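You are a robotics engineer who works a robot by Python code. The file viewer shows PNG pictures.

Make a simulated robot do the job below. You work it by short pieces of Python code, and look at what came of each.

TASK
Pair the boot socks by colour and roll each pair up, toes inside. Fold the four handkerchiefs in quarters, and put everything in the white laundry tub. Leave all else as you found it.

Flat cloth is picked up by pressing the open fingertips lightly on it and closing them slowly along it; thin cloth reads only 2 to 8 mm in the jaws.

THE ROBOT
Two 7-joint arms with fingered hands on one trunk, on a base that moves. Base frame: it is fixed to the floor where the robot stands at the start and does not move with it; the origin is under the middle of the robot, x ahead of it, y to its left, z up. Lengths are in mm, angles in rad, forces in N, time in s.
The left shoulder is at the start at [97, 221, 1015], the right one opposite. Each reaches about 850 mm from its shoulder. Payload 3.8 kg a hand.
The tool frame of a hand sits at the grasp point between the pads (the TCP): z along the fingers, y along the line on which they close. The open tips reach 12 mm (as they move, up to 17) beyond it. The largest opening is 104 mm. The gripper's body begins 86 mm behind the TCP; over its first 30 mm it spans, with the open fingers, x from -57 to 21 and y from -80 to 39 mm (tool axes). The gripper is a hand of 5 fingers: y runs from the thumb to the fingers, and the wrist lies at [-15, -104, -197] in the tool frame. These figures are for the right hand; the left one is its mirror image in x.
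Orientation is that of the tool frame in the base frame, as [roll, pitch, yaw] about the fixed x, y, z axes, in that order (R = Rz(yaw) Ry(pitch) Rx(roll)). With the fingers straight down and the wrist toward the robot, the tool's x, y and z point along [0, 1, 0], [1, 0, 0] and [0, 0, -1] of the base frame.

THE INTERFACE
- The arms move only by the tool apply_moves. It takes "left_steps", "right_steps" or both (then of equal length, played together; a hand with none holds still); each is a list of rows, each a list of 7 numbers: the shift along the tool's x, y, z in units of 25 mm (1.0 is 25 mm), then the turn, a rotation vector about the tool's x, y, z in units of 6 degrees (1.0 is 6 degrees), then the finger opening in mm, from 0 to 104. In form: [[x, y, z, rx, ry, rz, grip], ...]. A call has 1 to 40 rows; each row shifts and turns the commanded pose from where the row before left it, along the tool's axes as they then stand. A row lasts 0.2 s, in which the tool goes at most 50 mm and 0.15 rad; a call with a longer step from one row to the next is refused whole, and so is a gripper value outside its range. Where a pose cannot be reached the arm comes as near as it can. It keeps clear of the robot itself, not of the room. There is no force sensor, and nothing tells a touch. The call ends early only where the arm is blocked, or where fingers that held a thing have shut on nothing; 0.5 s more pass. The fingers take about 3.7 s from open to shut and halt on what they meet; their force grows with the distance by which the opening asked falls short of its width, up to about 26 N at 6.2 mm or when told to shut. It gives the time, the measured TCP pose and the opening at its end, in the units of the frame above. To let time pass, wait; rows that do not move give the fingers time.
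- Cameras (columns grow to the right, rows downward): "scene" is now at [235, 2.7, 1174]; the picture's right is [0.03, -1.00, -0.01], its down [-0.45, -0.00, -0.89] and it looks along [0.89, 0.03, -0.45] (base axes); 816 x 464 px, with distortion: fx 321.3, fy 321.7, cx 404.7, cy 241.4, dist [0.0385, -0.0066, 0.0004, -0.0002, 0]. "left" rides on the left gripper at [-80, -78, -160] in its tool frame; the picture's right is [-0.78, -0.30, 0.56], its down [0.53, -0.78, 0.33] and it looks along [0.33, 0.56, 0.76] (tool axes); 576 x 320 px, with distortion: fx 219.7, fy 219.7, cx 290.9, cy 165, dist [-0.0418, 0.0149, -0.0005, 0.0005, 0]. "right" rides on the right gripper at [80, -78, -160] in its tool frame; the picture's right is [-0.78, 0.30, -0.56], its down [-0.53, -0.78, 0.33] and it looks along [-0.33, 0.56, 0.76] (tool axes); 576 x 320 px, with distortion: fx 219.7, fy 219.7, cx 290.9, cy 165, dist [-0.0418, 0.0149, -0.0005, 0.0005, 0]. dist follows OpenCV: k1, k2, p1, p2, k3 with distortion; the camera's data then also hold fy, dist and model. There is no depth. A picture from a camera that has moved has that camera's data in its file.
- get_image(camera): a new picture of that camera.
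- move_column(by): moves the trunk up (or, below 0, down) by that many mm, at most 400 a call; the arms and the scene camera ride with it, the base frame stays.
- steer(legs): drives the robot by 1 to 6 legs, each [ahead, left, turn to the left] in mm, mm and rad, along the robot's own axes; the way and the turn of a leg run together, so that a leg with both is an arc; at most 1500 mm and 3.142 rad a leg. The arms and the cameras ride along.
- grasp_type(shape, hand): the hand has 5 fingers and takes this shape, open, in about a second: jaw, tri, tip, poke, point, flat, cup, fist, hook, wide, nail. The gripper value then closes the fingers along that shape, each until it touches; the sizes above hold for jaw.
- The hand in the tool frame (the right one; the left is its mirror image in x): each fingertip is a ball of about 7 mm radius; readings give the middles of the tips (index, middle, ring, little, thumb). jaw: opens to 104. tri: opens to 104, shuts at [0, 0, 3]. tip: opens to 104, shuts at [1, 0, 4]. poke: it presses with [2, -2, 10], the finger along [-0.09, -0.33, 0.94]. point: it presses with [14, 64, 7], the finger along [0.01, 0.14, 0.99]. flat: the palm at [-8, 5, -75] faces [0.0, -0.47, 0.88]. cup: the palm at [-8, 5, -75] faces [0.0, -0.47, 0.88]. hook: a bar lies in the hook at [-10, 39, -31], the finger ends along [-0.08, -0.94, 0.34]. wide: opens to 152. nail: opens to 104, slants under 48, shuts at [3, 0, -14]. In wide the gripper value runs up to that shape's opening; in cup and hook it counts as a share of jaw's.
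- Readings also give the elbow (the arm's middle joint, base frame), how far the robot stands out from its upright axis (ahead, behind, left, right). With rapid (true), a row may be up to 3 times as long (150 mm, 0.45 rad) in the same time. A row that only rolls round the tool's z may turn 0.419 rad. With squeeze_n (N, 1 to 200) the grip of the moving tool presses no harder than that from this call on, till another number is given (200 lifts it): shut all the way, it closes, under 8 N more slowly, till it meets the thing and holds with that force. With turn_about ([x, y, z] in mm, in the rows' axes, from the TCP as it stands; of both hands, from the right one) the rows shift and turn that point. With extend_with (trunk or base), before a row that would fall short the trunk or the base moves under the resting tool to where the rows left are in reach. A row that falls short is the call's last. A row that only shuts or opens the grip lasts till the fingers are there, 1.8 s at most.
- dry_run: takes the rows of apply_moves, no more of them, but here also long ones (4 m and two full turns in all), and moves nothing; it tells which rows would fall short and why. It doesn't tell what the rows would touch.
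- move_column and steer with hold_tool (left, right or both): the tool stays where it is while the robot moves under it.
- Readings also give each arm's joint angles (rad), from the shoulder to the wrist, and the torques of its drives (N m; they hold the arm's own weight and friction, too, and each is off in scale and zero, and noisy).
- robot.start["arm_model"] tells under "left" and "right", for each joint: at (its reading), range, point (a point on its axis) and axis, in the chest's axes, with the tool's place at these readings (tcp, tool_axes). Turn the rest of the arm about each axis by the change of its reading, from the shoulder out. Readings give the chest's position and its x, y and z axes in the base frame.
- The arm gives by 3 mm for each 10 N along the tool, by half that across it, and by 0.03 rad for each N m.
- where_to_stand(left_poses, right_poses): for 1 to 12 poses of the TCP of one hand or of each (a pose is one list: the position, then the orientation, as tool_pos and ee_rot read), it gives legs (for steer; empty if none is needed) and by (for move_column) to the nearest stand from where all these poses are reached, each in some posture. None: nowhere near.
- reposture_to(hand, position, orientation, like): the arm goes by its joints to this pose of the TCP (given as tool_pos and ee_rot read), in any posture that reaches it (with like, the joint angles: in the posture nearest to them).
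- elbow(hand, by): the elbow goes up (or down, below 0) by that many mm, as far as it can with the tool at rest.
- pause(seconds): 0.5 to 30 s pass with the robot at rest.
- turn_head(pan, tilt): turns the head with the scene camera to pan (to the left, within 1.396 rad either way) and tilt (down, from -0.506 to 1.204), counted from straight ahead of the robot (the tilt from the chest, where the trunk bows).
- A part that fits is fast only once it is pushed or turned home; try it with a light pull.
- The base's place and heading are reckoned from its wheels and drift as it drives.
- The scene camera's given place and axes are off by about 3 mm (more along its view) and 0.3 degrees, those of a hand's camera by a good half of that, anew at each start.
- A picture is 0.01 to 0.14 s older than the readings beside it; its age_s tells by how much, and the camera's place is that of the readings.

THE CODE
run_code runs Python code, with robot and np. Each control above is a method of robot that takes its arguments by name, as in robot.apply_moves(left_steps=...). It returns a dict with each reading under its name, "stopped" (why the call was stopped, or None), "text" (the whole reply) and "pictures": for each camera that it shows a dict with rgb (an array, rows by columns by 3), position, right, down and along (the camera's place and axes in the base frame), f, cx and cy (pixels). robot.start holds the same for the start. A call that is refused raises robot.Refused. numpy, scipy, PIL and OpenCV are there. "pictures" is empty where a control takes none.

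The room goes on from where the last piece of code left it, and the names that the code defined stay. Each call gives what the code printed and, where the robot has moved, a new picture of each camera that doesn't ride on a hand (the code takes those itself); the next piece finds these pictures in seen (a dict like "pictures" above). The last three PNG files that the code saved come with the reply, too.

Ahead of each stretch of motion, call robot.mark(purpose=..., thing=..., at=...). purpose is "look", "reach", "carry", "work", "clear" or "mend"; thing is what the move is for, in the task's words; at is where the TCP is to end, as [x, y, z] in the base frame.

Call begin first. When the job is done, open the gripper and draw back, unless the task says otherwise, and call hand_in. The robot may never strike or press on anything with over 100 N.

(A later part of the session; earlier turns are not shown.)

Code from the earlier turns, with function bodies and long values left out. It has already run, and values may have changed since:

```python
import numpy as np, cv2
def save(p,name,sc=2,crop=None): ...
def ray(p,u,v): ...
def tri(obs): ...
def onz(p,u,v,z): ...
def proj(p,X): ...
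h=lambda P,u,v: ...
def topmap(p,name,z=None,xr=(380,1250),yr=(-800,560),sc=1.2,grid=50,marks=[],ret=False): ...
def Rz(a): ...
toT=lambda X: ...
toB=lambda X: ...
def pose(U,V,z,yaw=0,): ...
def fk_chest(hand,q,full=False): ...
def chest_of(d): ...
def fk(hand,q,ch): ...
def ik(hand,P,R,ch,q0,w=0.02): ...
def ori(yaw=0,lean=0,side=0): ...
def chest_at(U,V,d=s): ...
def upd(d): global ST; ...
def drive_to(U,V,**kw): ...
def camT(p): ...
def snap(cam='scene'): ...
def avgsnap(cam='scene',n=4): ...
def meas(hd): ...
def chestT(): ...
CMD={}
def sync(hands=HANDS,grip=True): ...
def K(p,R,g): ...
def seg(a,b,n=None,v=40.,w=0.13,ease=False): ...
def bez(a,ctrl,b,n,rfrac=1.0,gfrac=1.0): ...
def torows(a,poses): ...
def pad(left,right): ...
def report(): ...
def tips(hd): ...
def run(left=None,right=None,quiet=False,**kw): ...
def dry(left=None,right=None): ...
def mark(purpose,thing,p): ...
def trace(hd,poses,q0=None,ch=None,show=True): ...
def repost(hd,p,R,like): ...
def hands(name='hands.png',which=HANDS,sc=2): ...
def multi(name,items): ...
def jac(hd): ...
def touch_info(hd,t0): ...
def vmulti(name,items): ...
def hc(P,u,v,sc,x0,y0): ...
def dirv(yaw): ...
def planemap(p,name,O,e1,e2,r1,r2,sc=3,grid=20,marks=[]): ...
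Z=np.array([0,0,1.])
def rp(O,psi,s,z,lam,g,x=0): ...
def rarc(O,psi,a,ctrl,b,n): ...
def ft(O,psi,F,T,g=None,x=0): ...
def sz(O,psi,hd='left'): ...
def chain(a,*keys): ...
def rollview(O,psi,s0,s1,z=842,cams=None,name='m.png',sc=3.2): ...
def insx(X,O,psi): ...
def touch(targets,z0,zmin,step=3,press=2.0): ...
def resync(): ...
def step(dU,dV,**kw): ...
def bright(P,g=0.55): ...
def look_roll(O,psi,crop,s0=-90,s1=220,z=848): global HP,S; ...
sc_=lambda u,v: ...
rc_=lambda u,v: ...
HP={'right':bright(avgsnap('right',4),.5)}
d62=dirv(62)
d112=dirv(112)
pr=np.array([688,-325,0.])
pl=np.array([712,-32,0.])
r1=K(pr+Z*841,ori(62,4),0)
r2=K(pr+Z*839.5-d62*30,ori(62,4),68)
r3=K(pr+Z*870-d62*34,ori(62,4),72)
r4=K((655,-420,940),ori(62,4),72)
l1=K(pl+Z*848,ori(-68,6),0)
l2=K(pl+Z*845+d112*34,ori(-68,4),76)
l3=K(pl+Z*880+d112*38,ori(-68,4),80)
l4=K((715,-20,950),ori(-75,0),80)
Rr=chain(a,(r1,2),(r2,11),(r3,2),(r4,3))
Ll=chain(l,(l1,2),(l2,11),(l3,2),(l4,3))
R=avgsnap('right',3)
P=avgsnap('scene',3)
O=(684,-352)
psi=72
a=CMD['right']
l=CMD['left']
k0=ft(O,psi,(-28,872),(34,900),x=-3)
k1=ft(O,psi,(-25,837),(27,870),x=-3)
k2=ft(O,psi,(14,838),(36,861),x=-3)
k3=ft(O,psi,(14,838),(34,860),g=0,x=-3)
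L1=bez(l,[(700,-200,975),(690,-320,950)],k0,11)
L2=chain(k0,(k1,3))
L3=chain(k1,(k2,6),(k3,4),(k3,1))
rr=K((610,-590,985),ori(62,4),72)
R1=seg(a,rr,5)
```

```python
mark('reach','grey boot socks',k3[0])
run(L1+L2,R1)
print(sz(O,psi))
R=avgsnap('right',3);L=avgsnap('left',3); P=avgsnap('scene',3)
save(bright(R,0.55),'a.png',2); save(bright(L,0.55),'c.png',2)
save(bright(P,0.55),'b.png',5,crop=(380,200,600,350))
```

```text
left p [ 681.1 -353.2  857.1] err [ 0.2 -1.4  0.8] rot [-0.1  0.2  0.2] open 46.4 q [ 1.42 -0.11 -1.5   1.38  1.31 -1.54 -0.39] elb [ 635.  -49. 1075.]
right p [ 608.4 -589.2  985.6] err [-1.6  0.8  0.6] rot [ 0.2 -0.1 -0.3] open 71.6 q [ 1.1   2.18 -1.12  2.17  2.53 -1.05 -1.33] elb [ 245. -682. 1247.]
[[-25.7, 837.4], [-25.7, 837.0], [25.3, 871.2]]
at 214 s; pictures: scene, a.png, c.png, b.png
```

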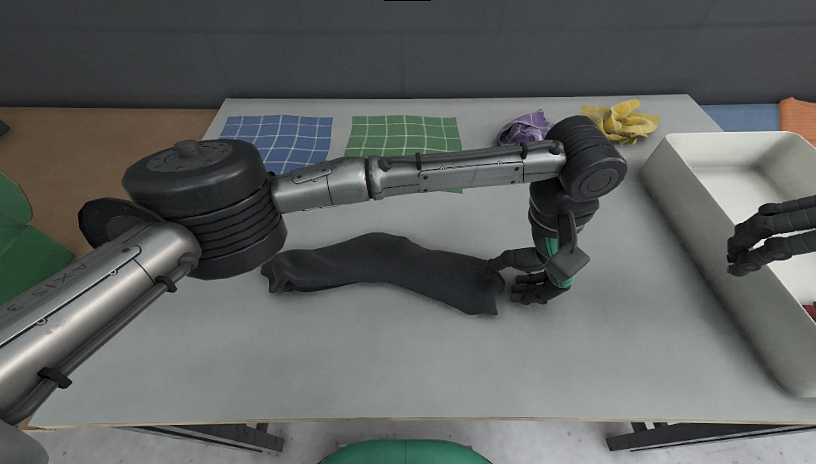

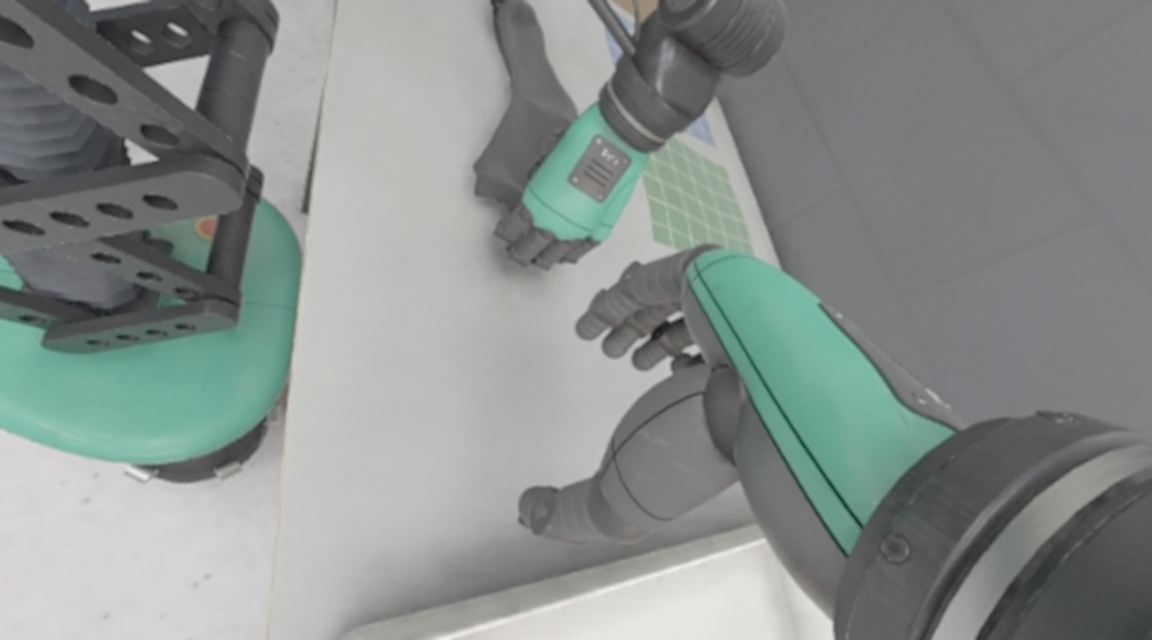

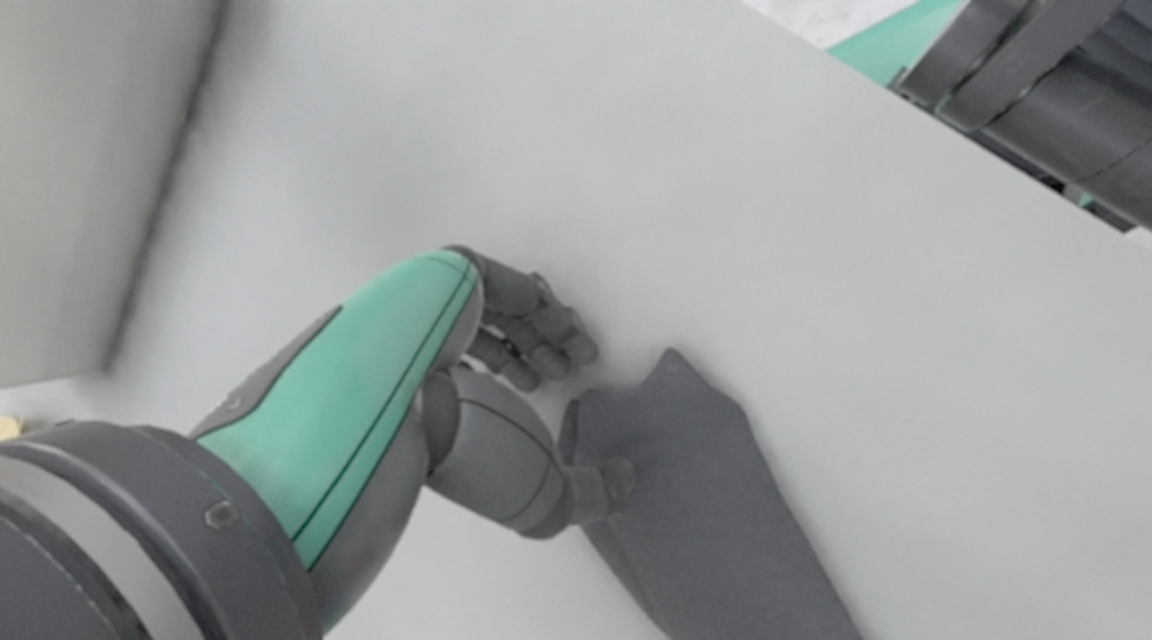

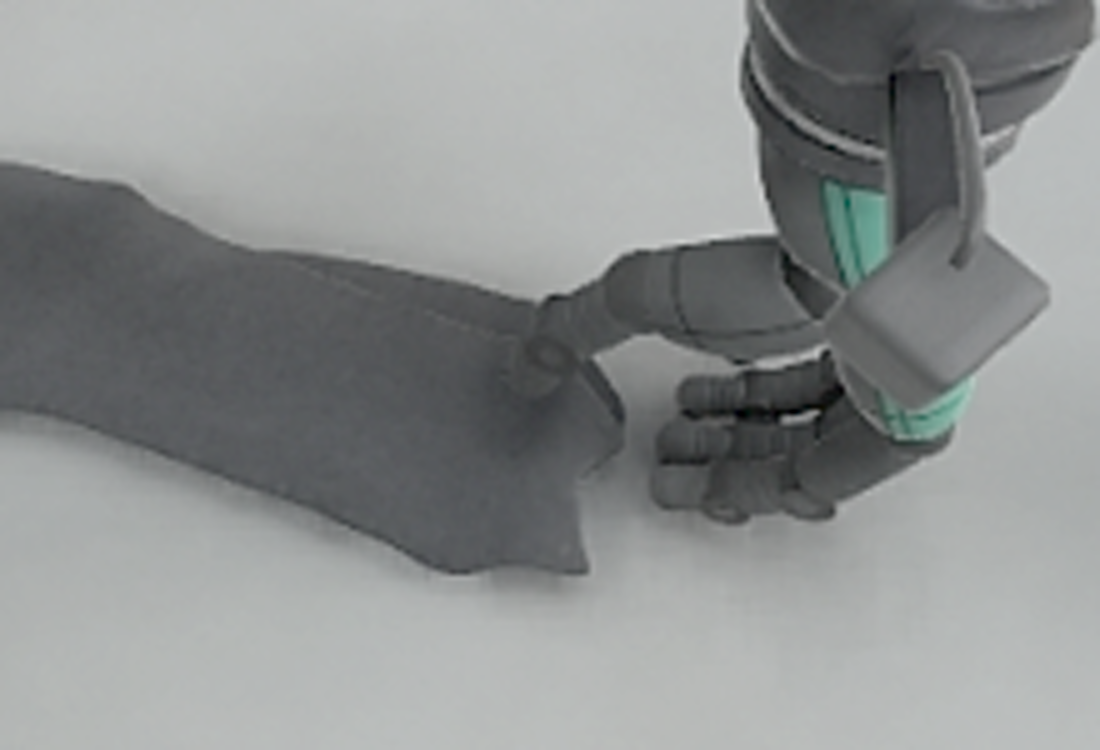

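```python
run(L3)
print(sz(O,psi))
L=avgsnap('left',3); P=avgsnap('scene',3)
save(bright(L,0.55),'c.png',4,crop=(190,100,440,300))
save(bright(P,0.55),'b.png',5,crop=(380,200,600,350))
```

```text
left p [ 688.6 -332.1  853.2] err [ 0.8 -1.5  2. ] rot [-0.4  0.1 -0. ] open 15.5 q [ 1.47 -0.23 -1.6   1.25  1.27 -1.69 -0.38] elb [ 629.  -83. 1087.]
right p [ 608.3 -588.7  985.9] err [-1.7  1.3  0.9] rot [ 0.2 -0.1 -0.3] open 71.6 q [ 1.1   2.18 -1.12  2.17  2.53 -1.05 -1.33] elb [ 245. -681. 1247.]
[[15.1, 843.5], [13.8, 844.1], [25.8, 859.4]]
at 217 s; pictures: scene, c.png, b.png
```

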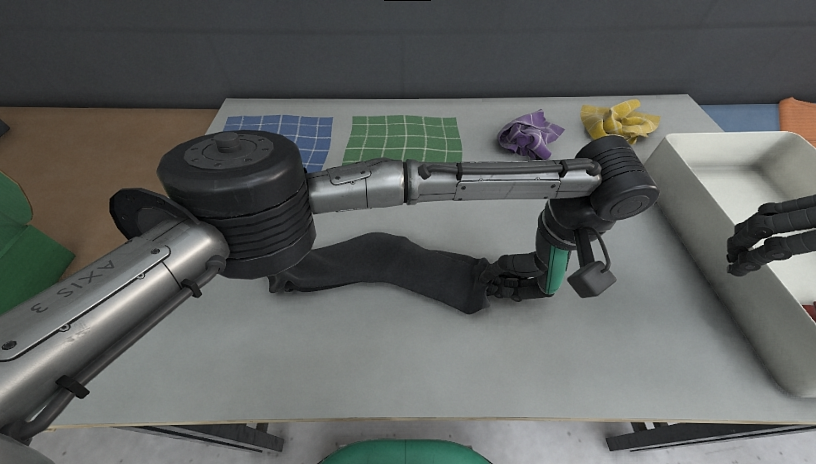

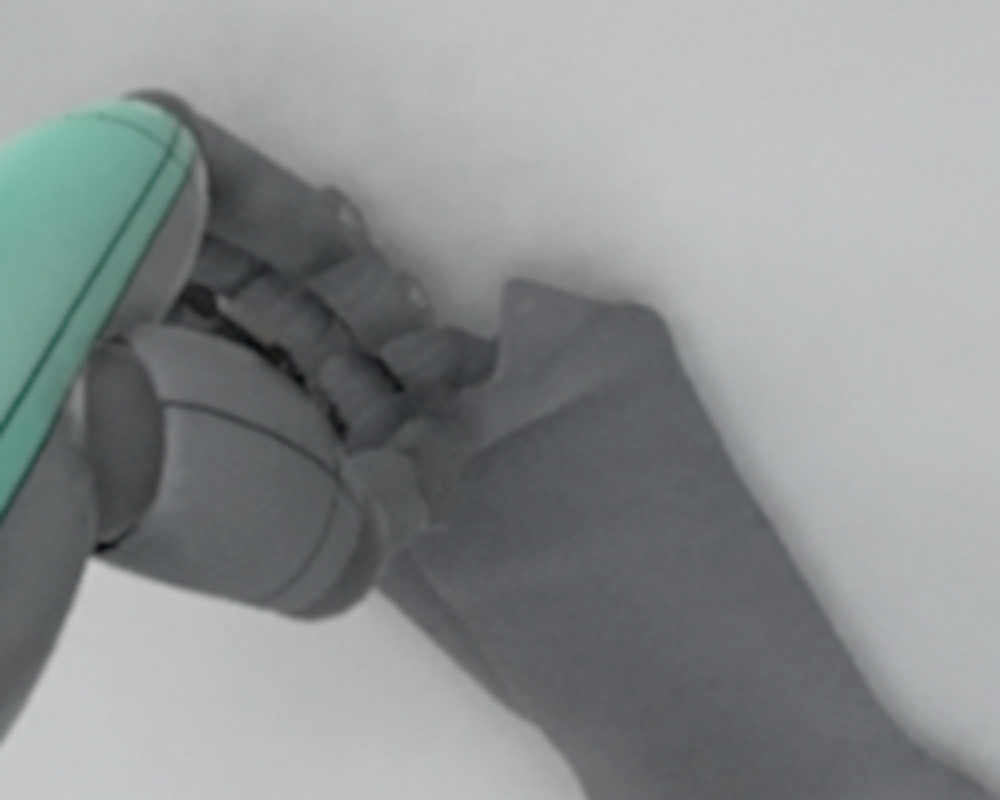

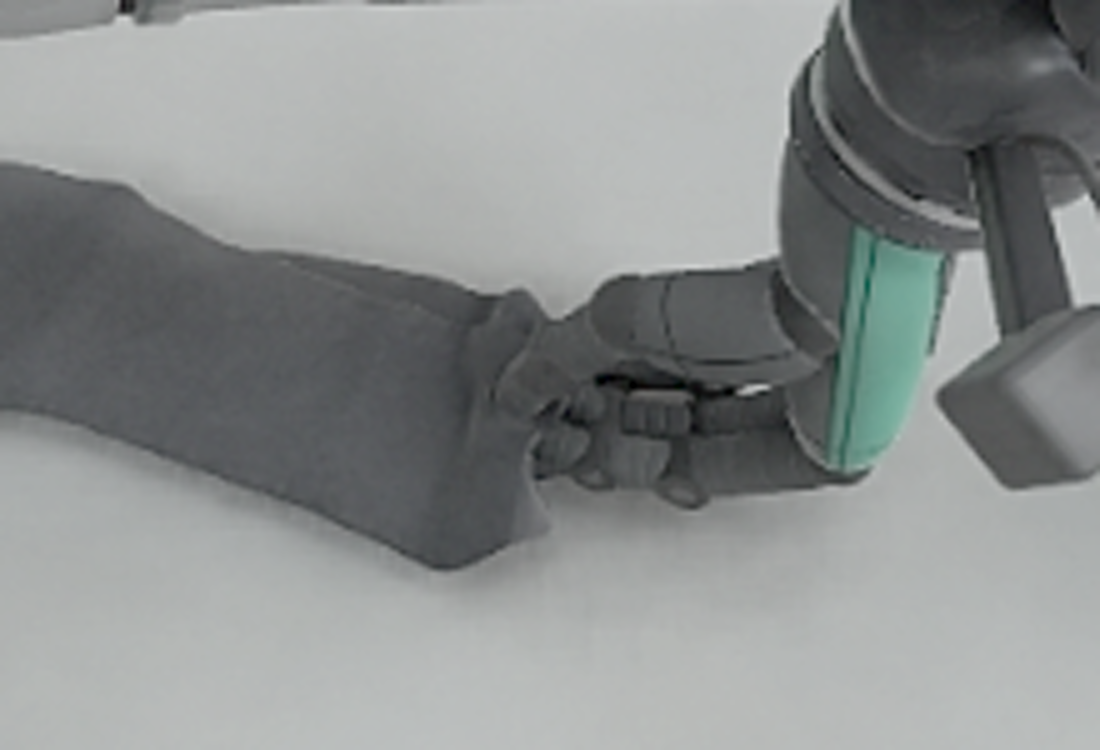

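```python
a=CMD['left']
b=rp(O,psi,88,862,42,0,-3)
mark('work','grey boot socks',b[0])
Lf=rarc(O,psi,a,[(26,884),(70,892)],b,12)
run(Lf)
print(sz(O,psi))
L=avgsnap('left',3); P=avgsnap('scene',3); R=avgsnap('right',3)
save(bright(L,0.55),'c.png',4,crop=(190,80,440,300))
save(bright(P,0.55),'b.png',5,crop=(340,200,560,350))
save(bright(R,0.55),'a.png',6,crop=(190,10,350,140))
```

```text
left p [ 709.5 -268.2  862.3] err [ 1.2 -0.9  0.3] rot [-0.4 -0.1  0.4] open 8.6 q [ 0.74  0.5  -0.88  1.55  2.11 -1.16 -1.44] elb [530. 132. 945.]
right p [ 608.4 -588.7  986. ] err [-1.6  1.3  1. ] rot [ 0.2 -0.1 -0.3] open 71.6 q [ 1.1   2.18 -1.12  2.17  2.53 -1.05 -1.33] elb [ 245. -682. 1247.]
[[77.2, 866.9], [77.3, 866.2], [91.1, 856.7]]
at 220 s; pictures: scene, c.png, b.png, a.png
```

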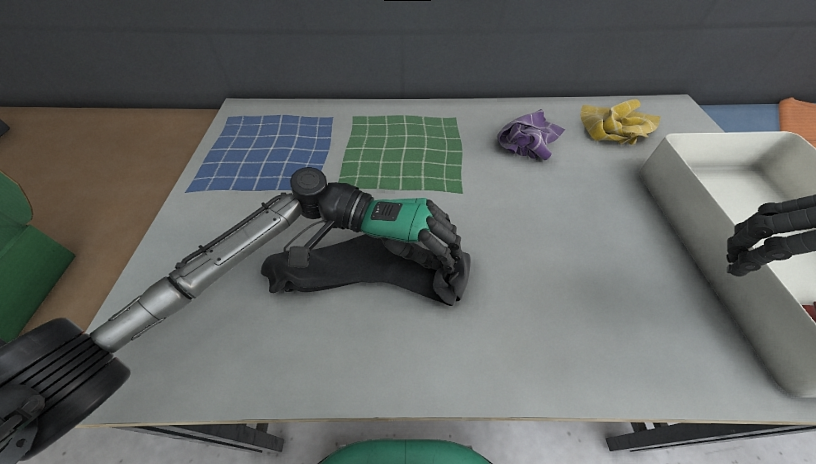

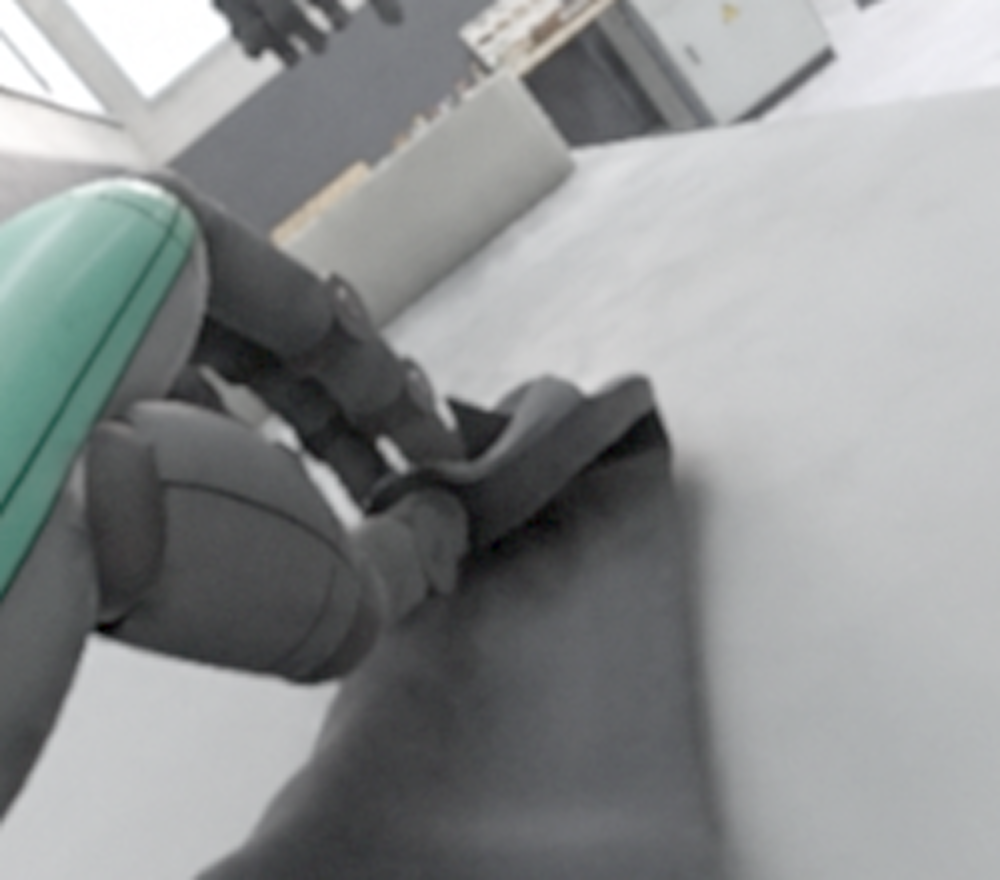

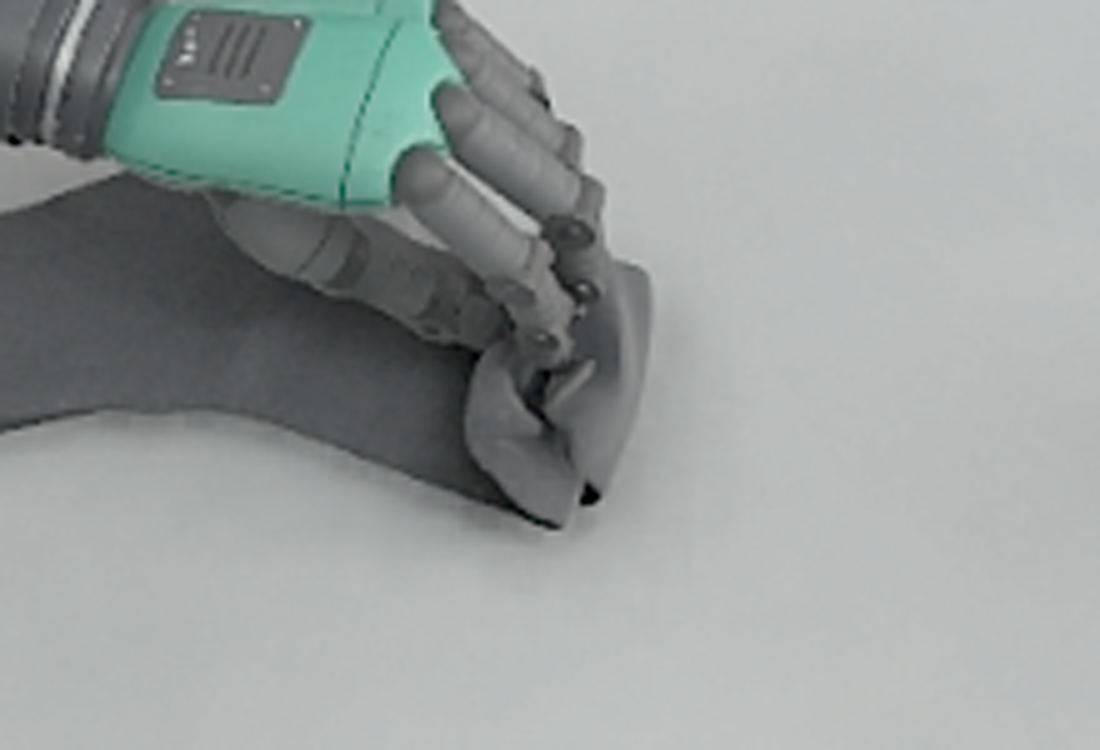

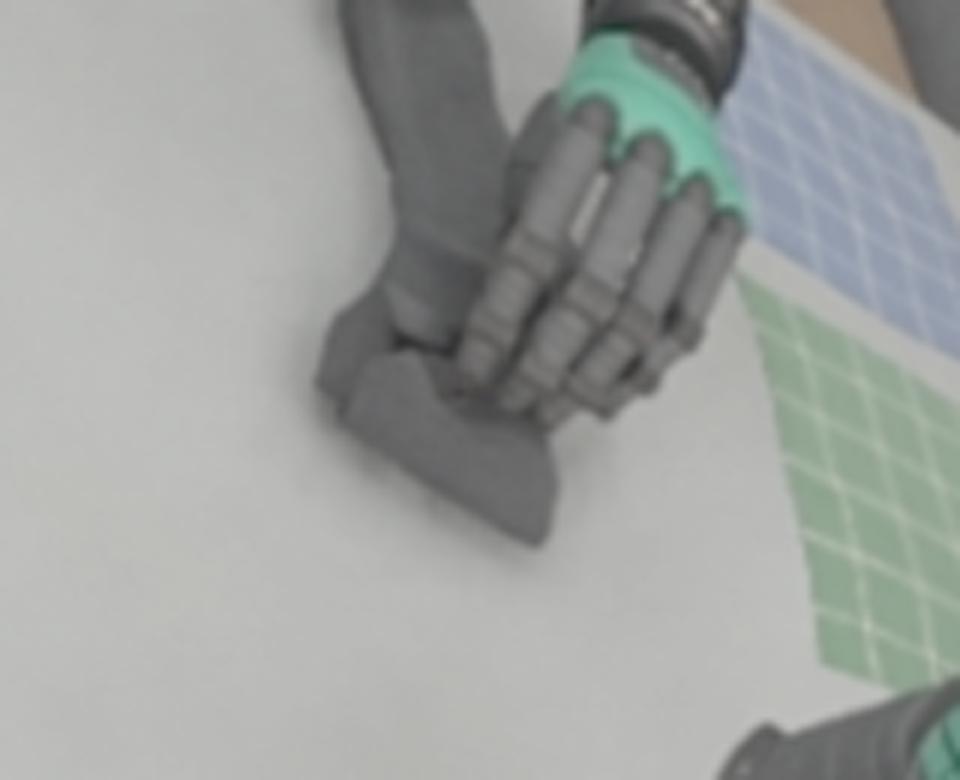

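```python
a=CMD['left']
k1=ft(O,psi,(86,860),(101,848),g=0,x=-3)
k2=ft(O,psi,(88,854),(134,850),x=-3)
k3=ft(O,psi,(80,885),(132,890),x=-3)
k4=ft(O,psi,(45,885),(105,910),x=-3)
mark('work','grey boot socks',k4[0])
run(chain(a,(k1,2),(k2,6),(k3,2),(k4,3)))
look_roll(O,psi,(320,200,540,350),s0=-20,s1=280,z=842)
R=avgsnap('right',3);save(bright(R,0.55),'a.png',6,crop=(190,10,350,140))
```

```text
left p [ 705.2 -282.2  901.2] err [ 1.2 -1.3  0.7] rot [0.3 0.3 0.3] open 48.6 q [ 1.4   0.21 -1.34  1.66  1.4  -1.54 -0.48] elb [ 641.   46. 1072.]
right p [ 608.4 -588.8  985.8] err [-1.6  1.2  0.8] rot [ 0.2 -0.1 -0.3] open 71.6 q [ 1.1   2.18 -1.12  2.17  2.53 -1.05 -1.32] elb [ 245. -681. 1246.]
at 223 s; pictures: scene, s.png, m.png, a.png
```

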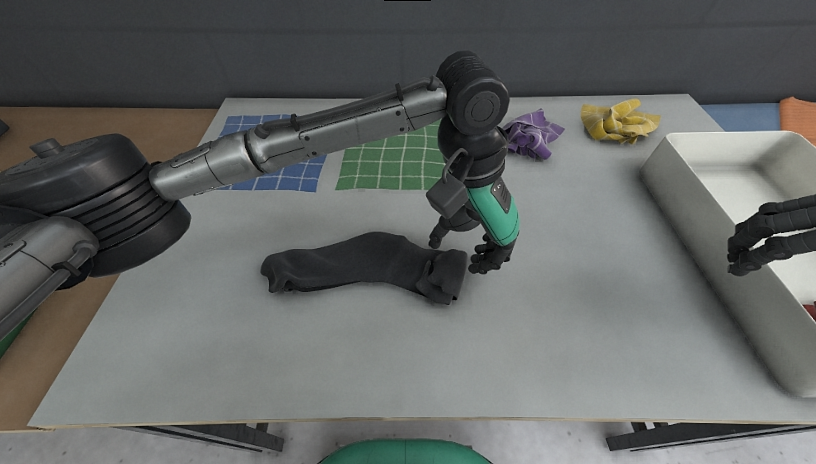

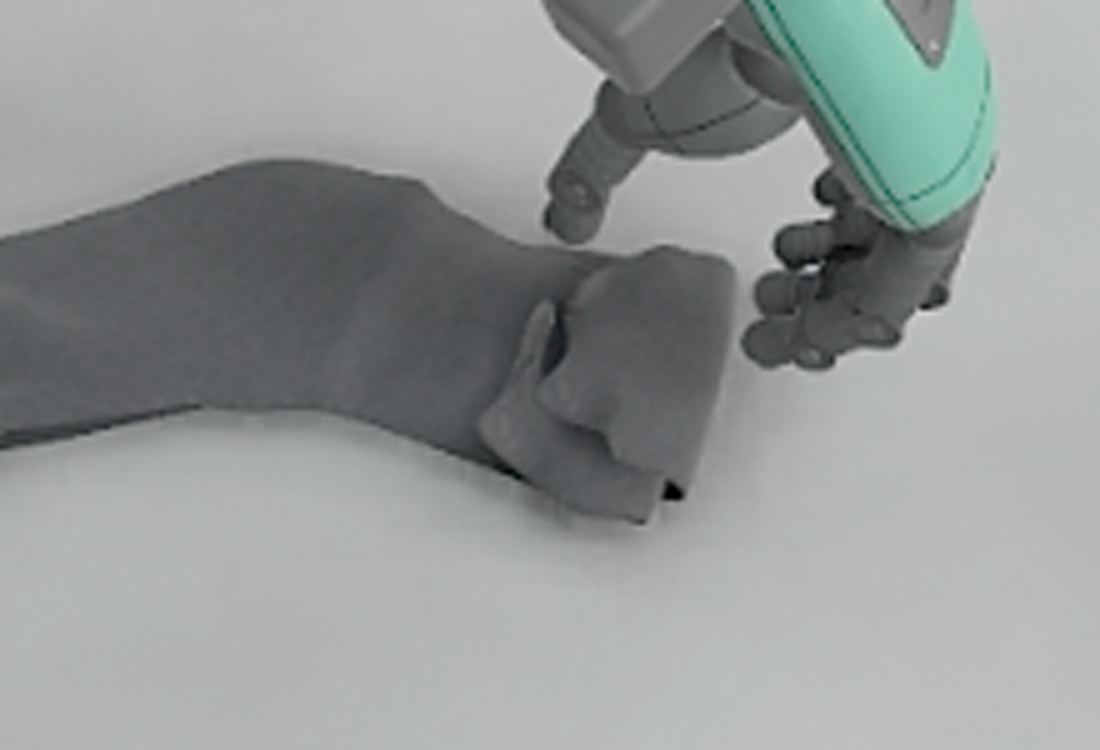

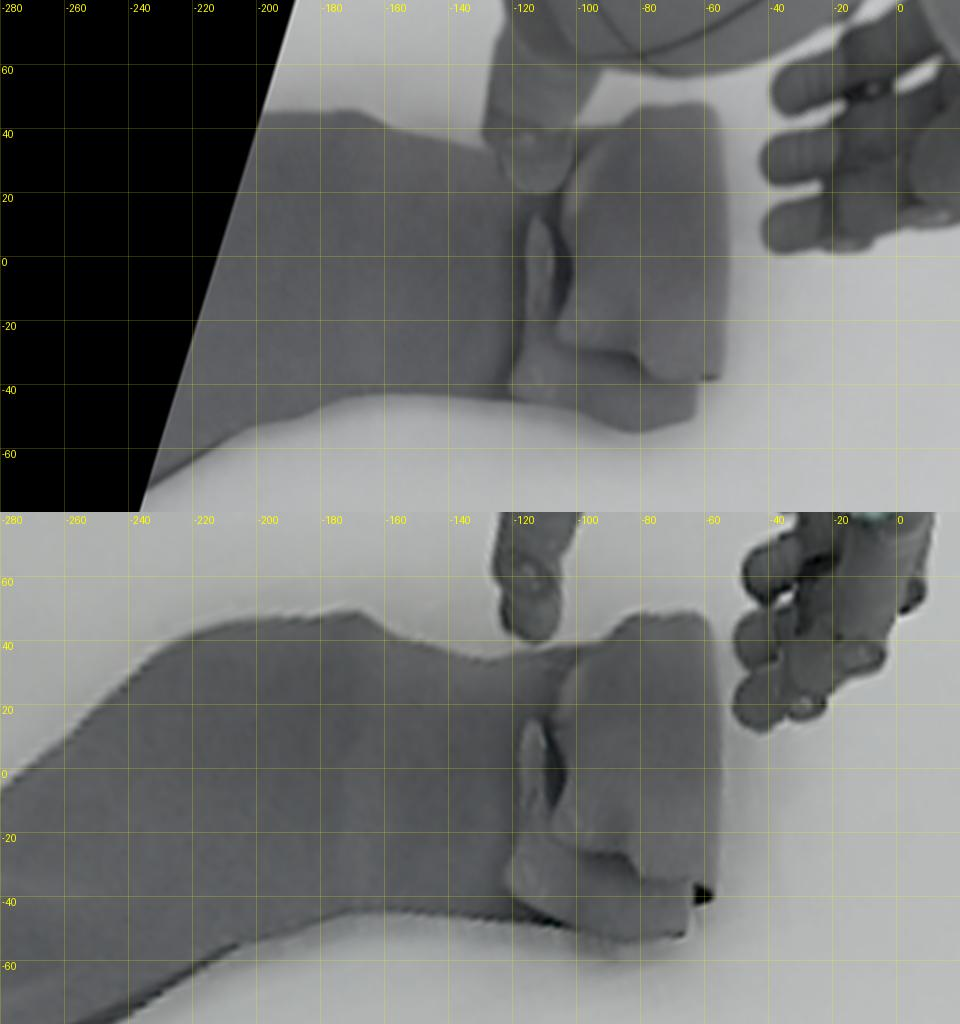

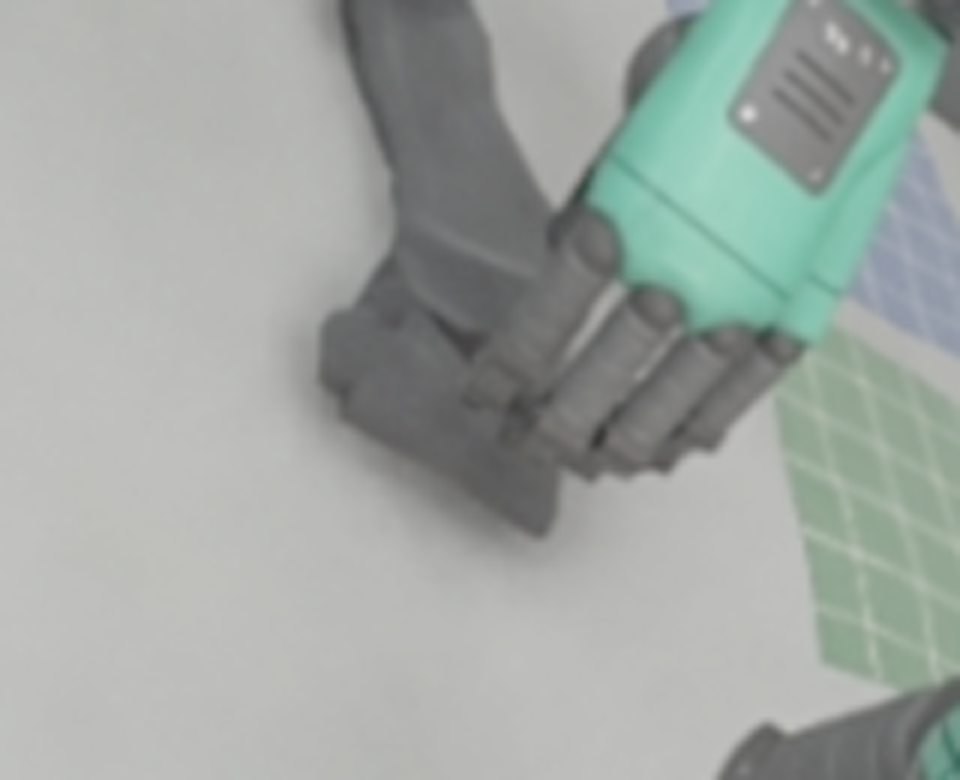

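```python
a=CMD['left']
k0=ft(O,psi,(37,860),(92,892),x=-6)
k1=ft(O,psi,(39,837),(88,876),x=-6)
k2=ft(O,psi,(73,838),(95,867),x=-6)
k3=ft(O,psi,(73,838),(93,863),g=0,x=-6)
mark('work','grey boot socks',k3[0])
run(chain(a,(k0,2),(k1,2),(k2,6),(k3,4),(k3,2)))
print(sz(O,psi))
L=avgsnap('left',3); P=avgsnap('scene',3)
save(bright(L,0.55),'c.png',4,crop=(190,100,440,300))
save(bright(P,0.55),'b.png',5,crop=(340,200,560,350))
```

```text
left p [ 703.8 -275.3  853.5] err [ 0.6 -1.6  0.9] rot [ 0.2  0.2 -0.1] open 10.1 q [ 1.47 -0.08 -1.62  1.4   1.26 -1.74 -0.39] elb [ 640.  -41. 1087.]
right p [ 608.3 -588.7  985.9] err [-1.7  1.3  0.9] rot [ 0.2 -0.1 -0.3] open 71.6 q [ 1.09  2.17 -1.12  2.17  2.53 -1.04 -1.33] elb [ 245. -682. 1248.]
[[76.0, 844.3], [74.5, 845.8], [83.3, 857.6]]
at 227 s; pictures: scene, c.png, b.png
```

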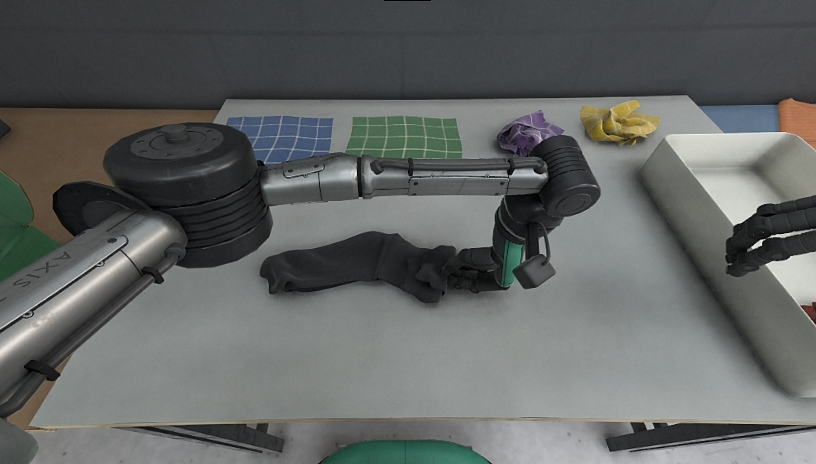

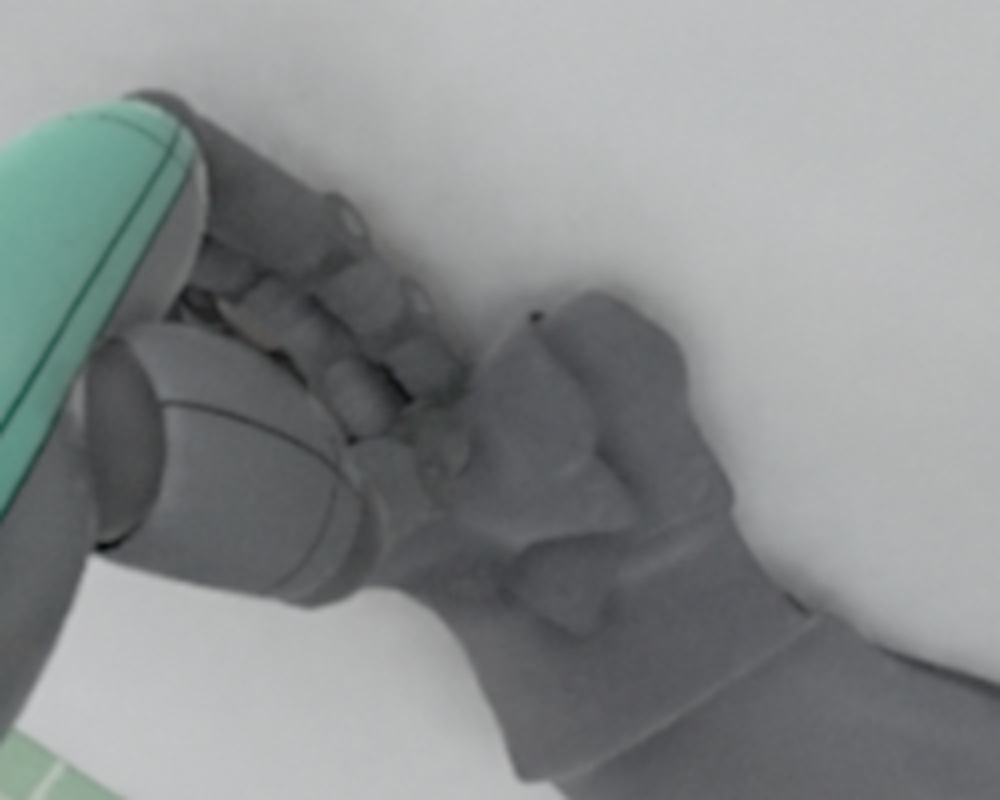

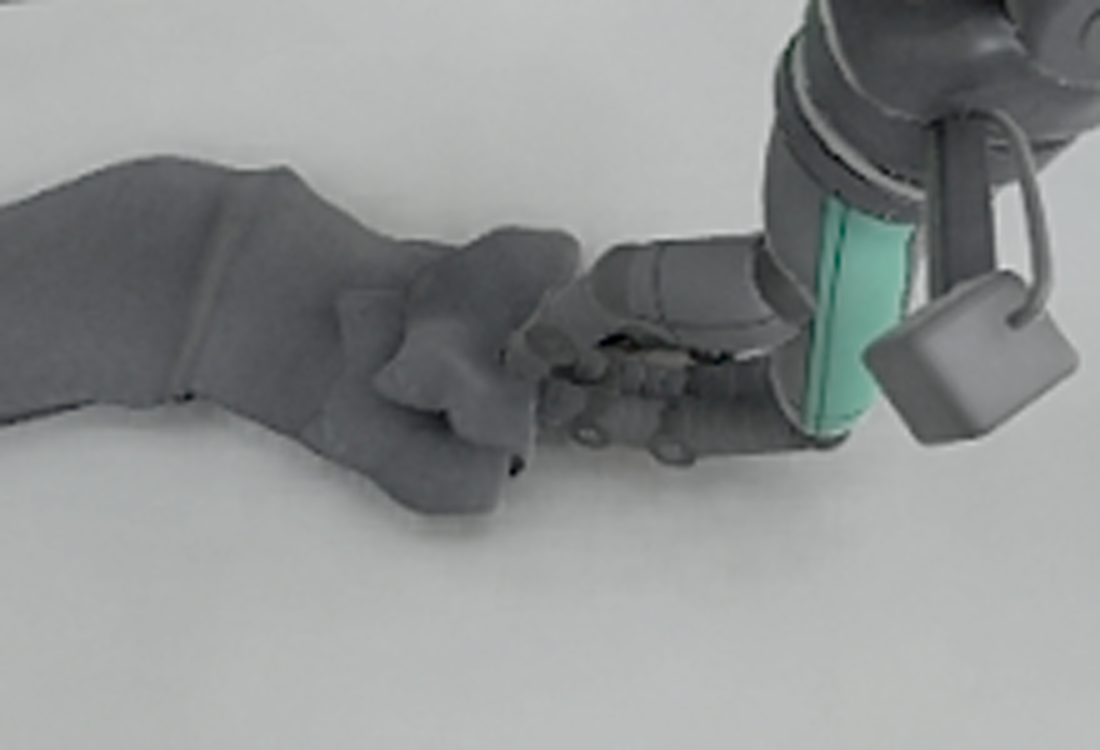

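```python
look_roll(O,psi,(320,200,540,350),s0=20,s1=320,z=845)
R=avgsnap('right',3);save(bright(R,0.55),'a.png',6,crop=(190,10,350,140))
```

```text
at 227 s; pictures: s.png, m.png, a.png
```

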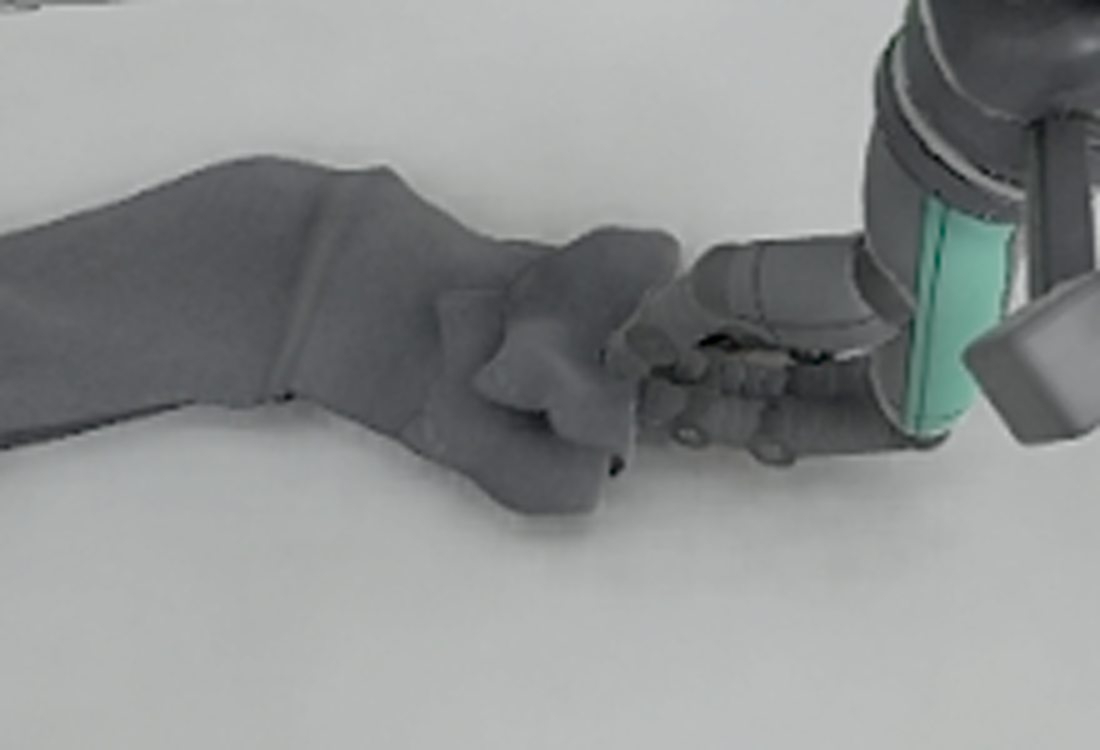

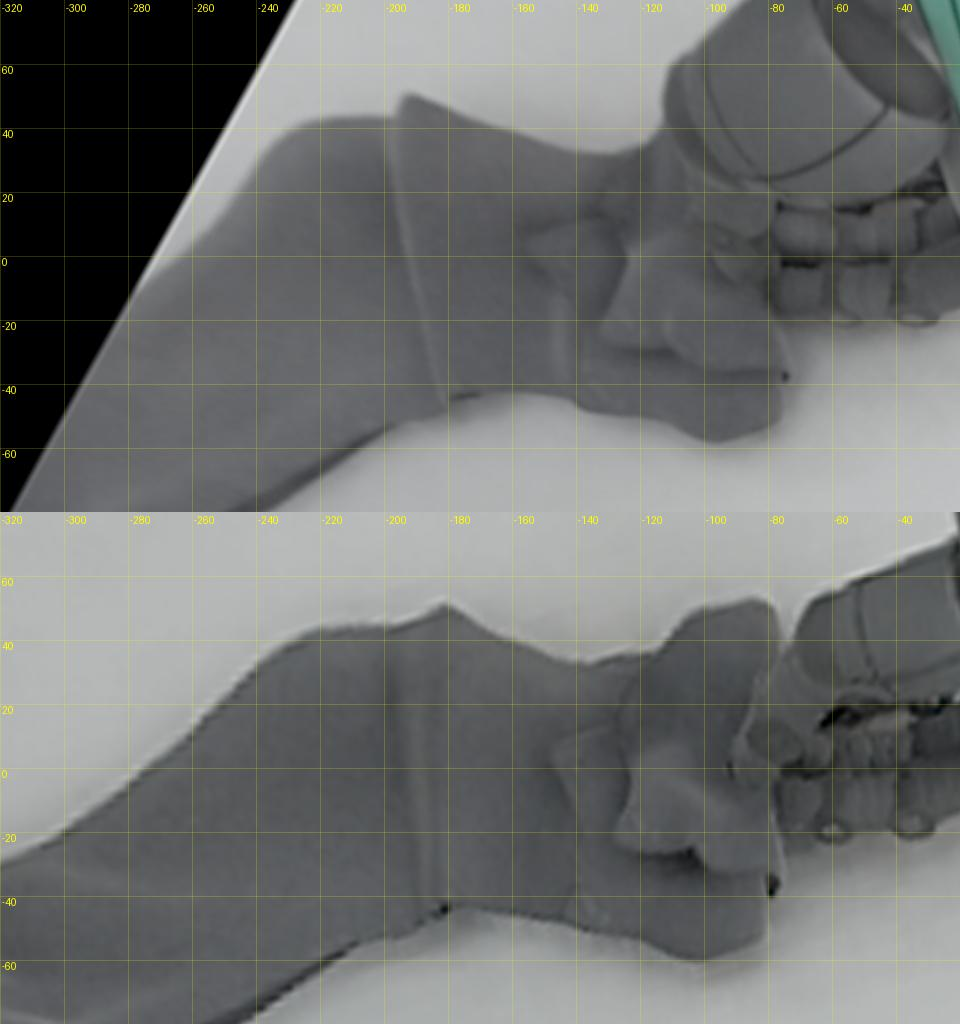

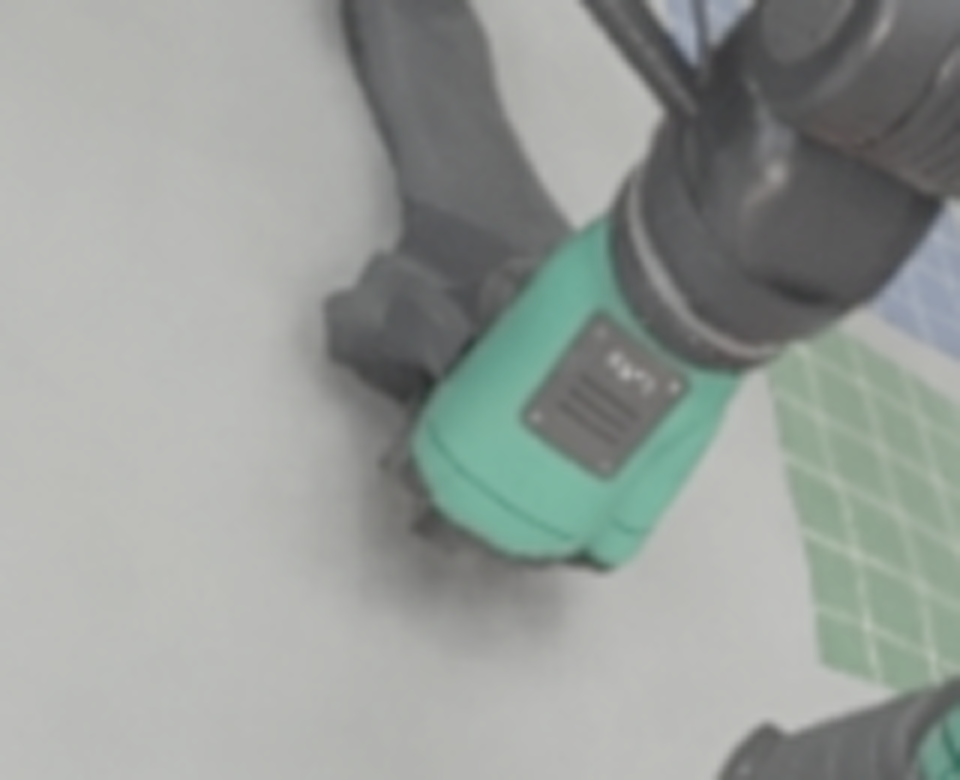

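```python
a=CMD['left']
k0=ft(O,psi,(77,841),(112,880),x=-8)
k1=ft(O,psi,(79,839),(125,852),x=-8)
k2=ft(O,psi,(99,838),(124,852),x=-8)
k3=ft(O,psi,(101,838),(123,853),g=0,x=-8)
mark('mend','grey boot socks',k3[0])
run(chain(a,(k0,5),(k1,4),(k2,5),(k3,3),(k3,2)))
print(sz(O,psi))
look_roll(O,psi,(320,200,540,350),s0=20,s1=320,z=845)
save(HP['left'],'c.png',4,crop=(190,100,440,300))
```

```text
left p [ 711.3 -246.1  849. ] err [ 0.9 -1.4  0.8] rot [-0.   0.2  0. ] open 13.0 q [ 1.4   0.21 -1.49  1.64  1.3  -1.56 -0.47] elb [ 640.   46. 1069.]
right p [ 608.5 -588.7  985.9] err [-1.5  1.3  0.9] rot [ 0.2 -0.1 -0.3] open 71.6 q [ 1.1   2.18 -1.12  2.17  2.53 -1.05 -1.33] elb [ 245. -681. 1247.]
[[100.5, 840.6], [100.1, 838.8], [116.6, 852.9]]
at 231 s; pictures: scene, s.png, m.png, c.png
```

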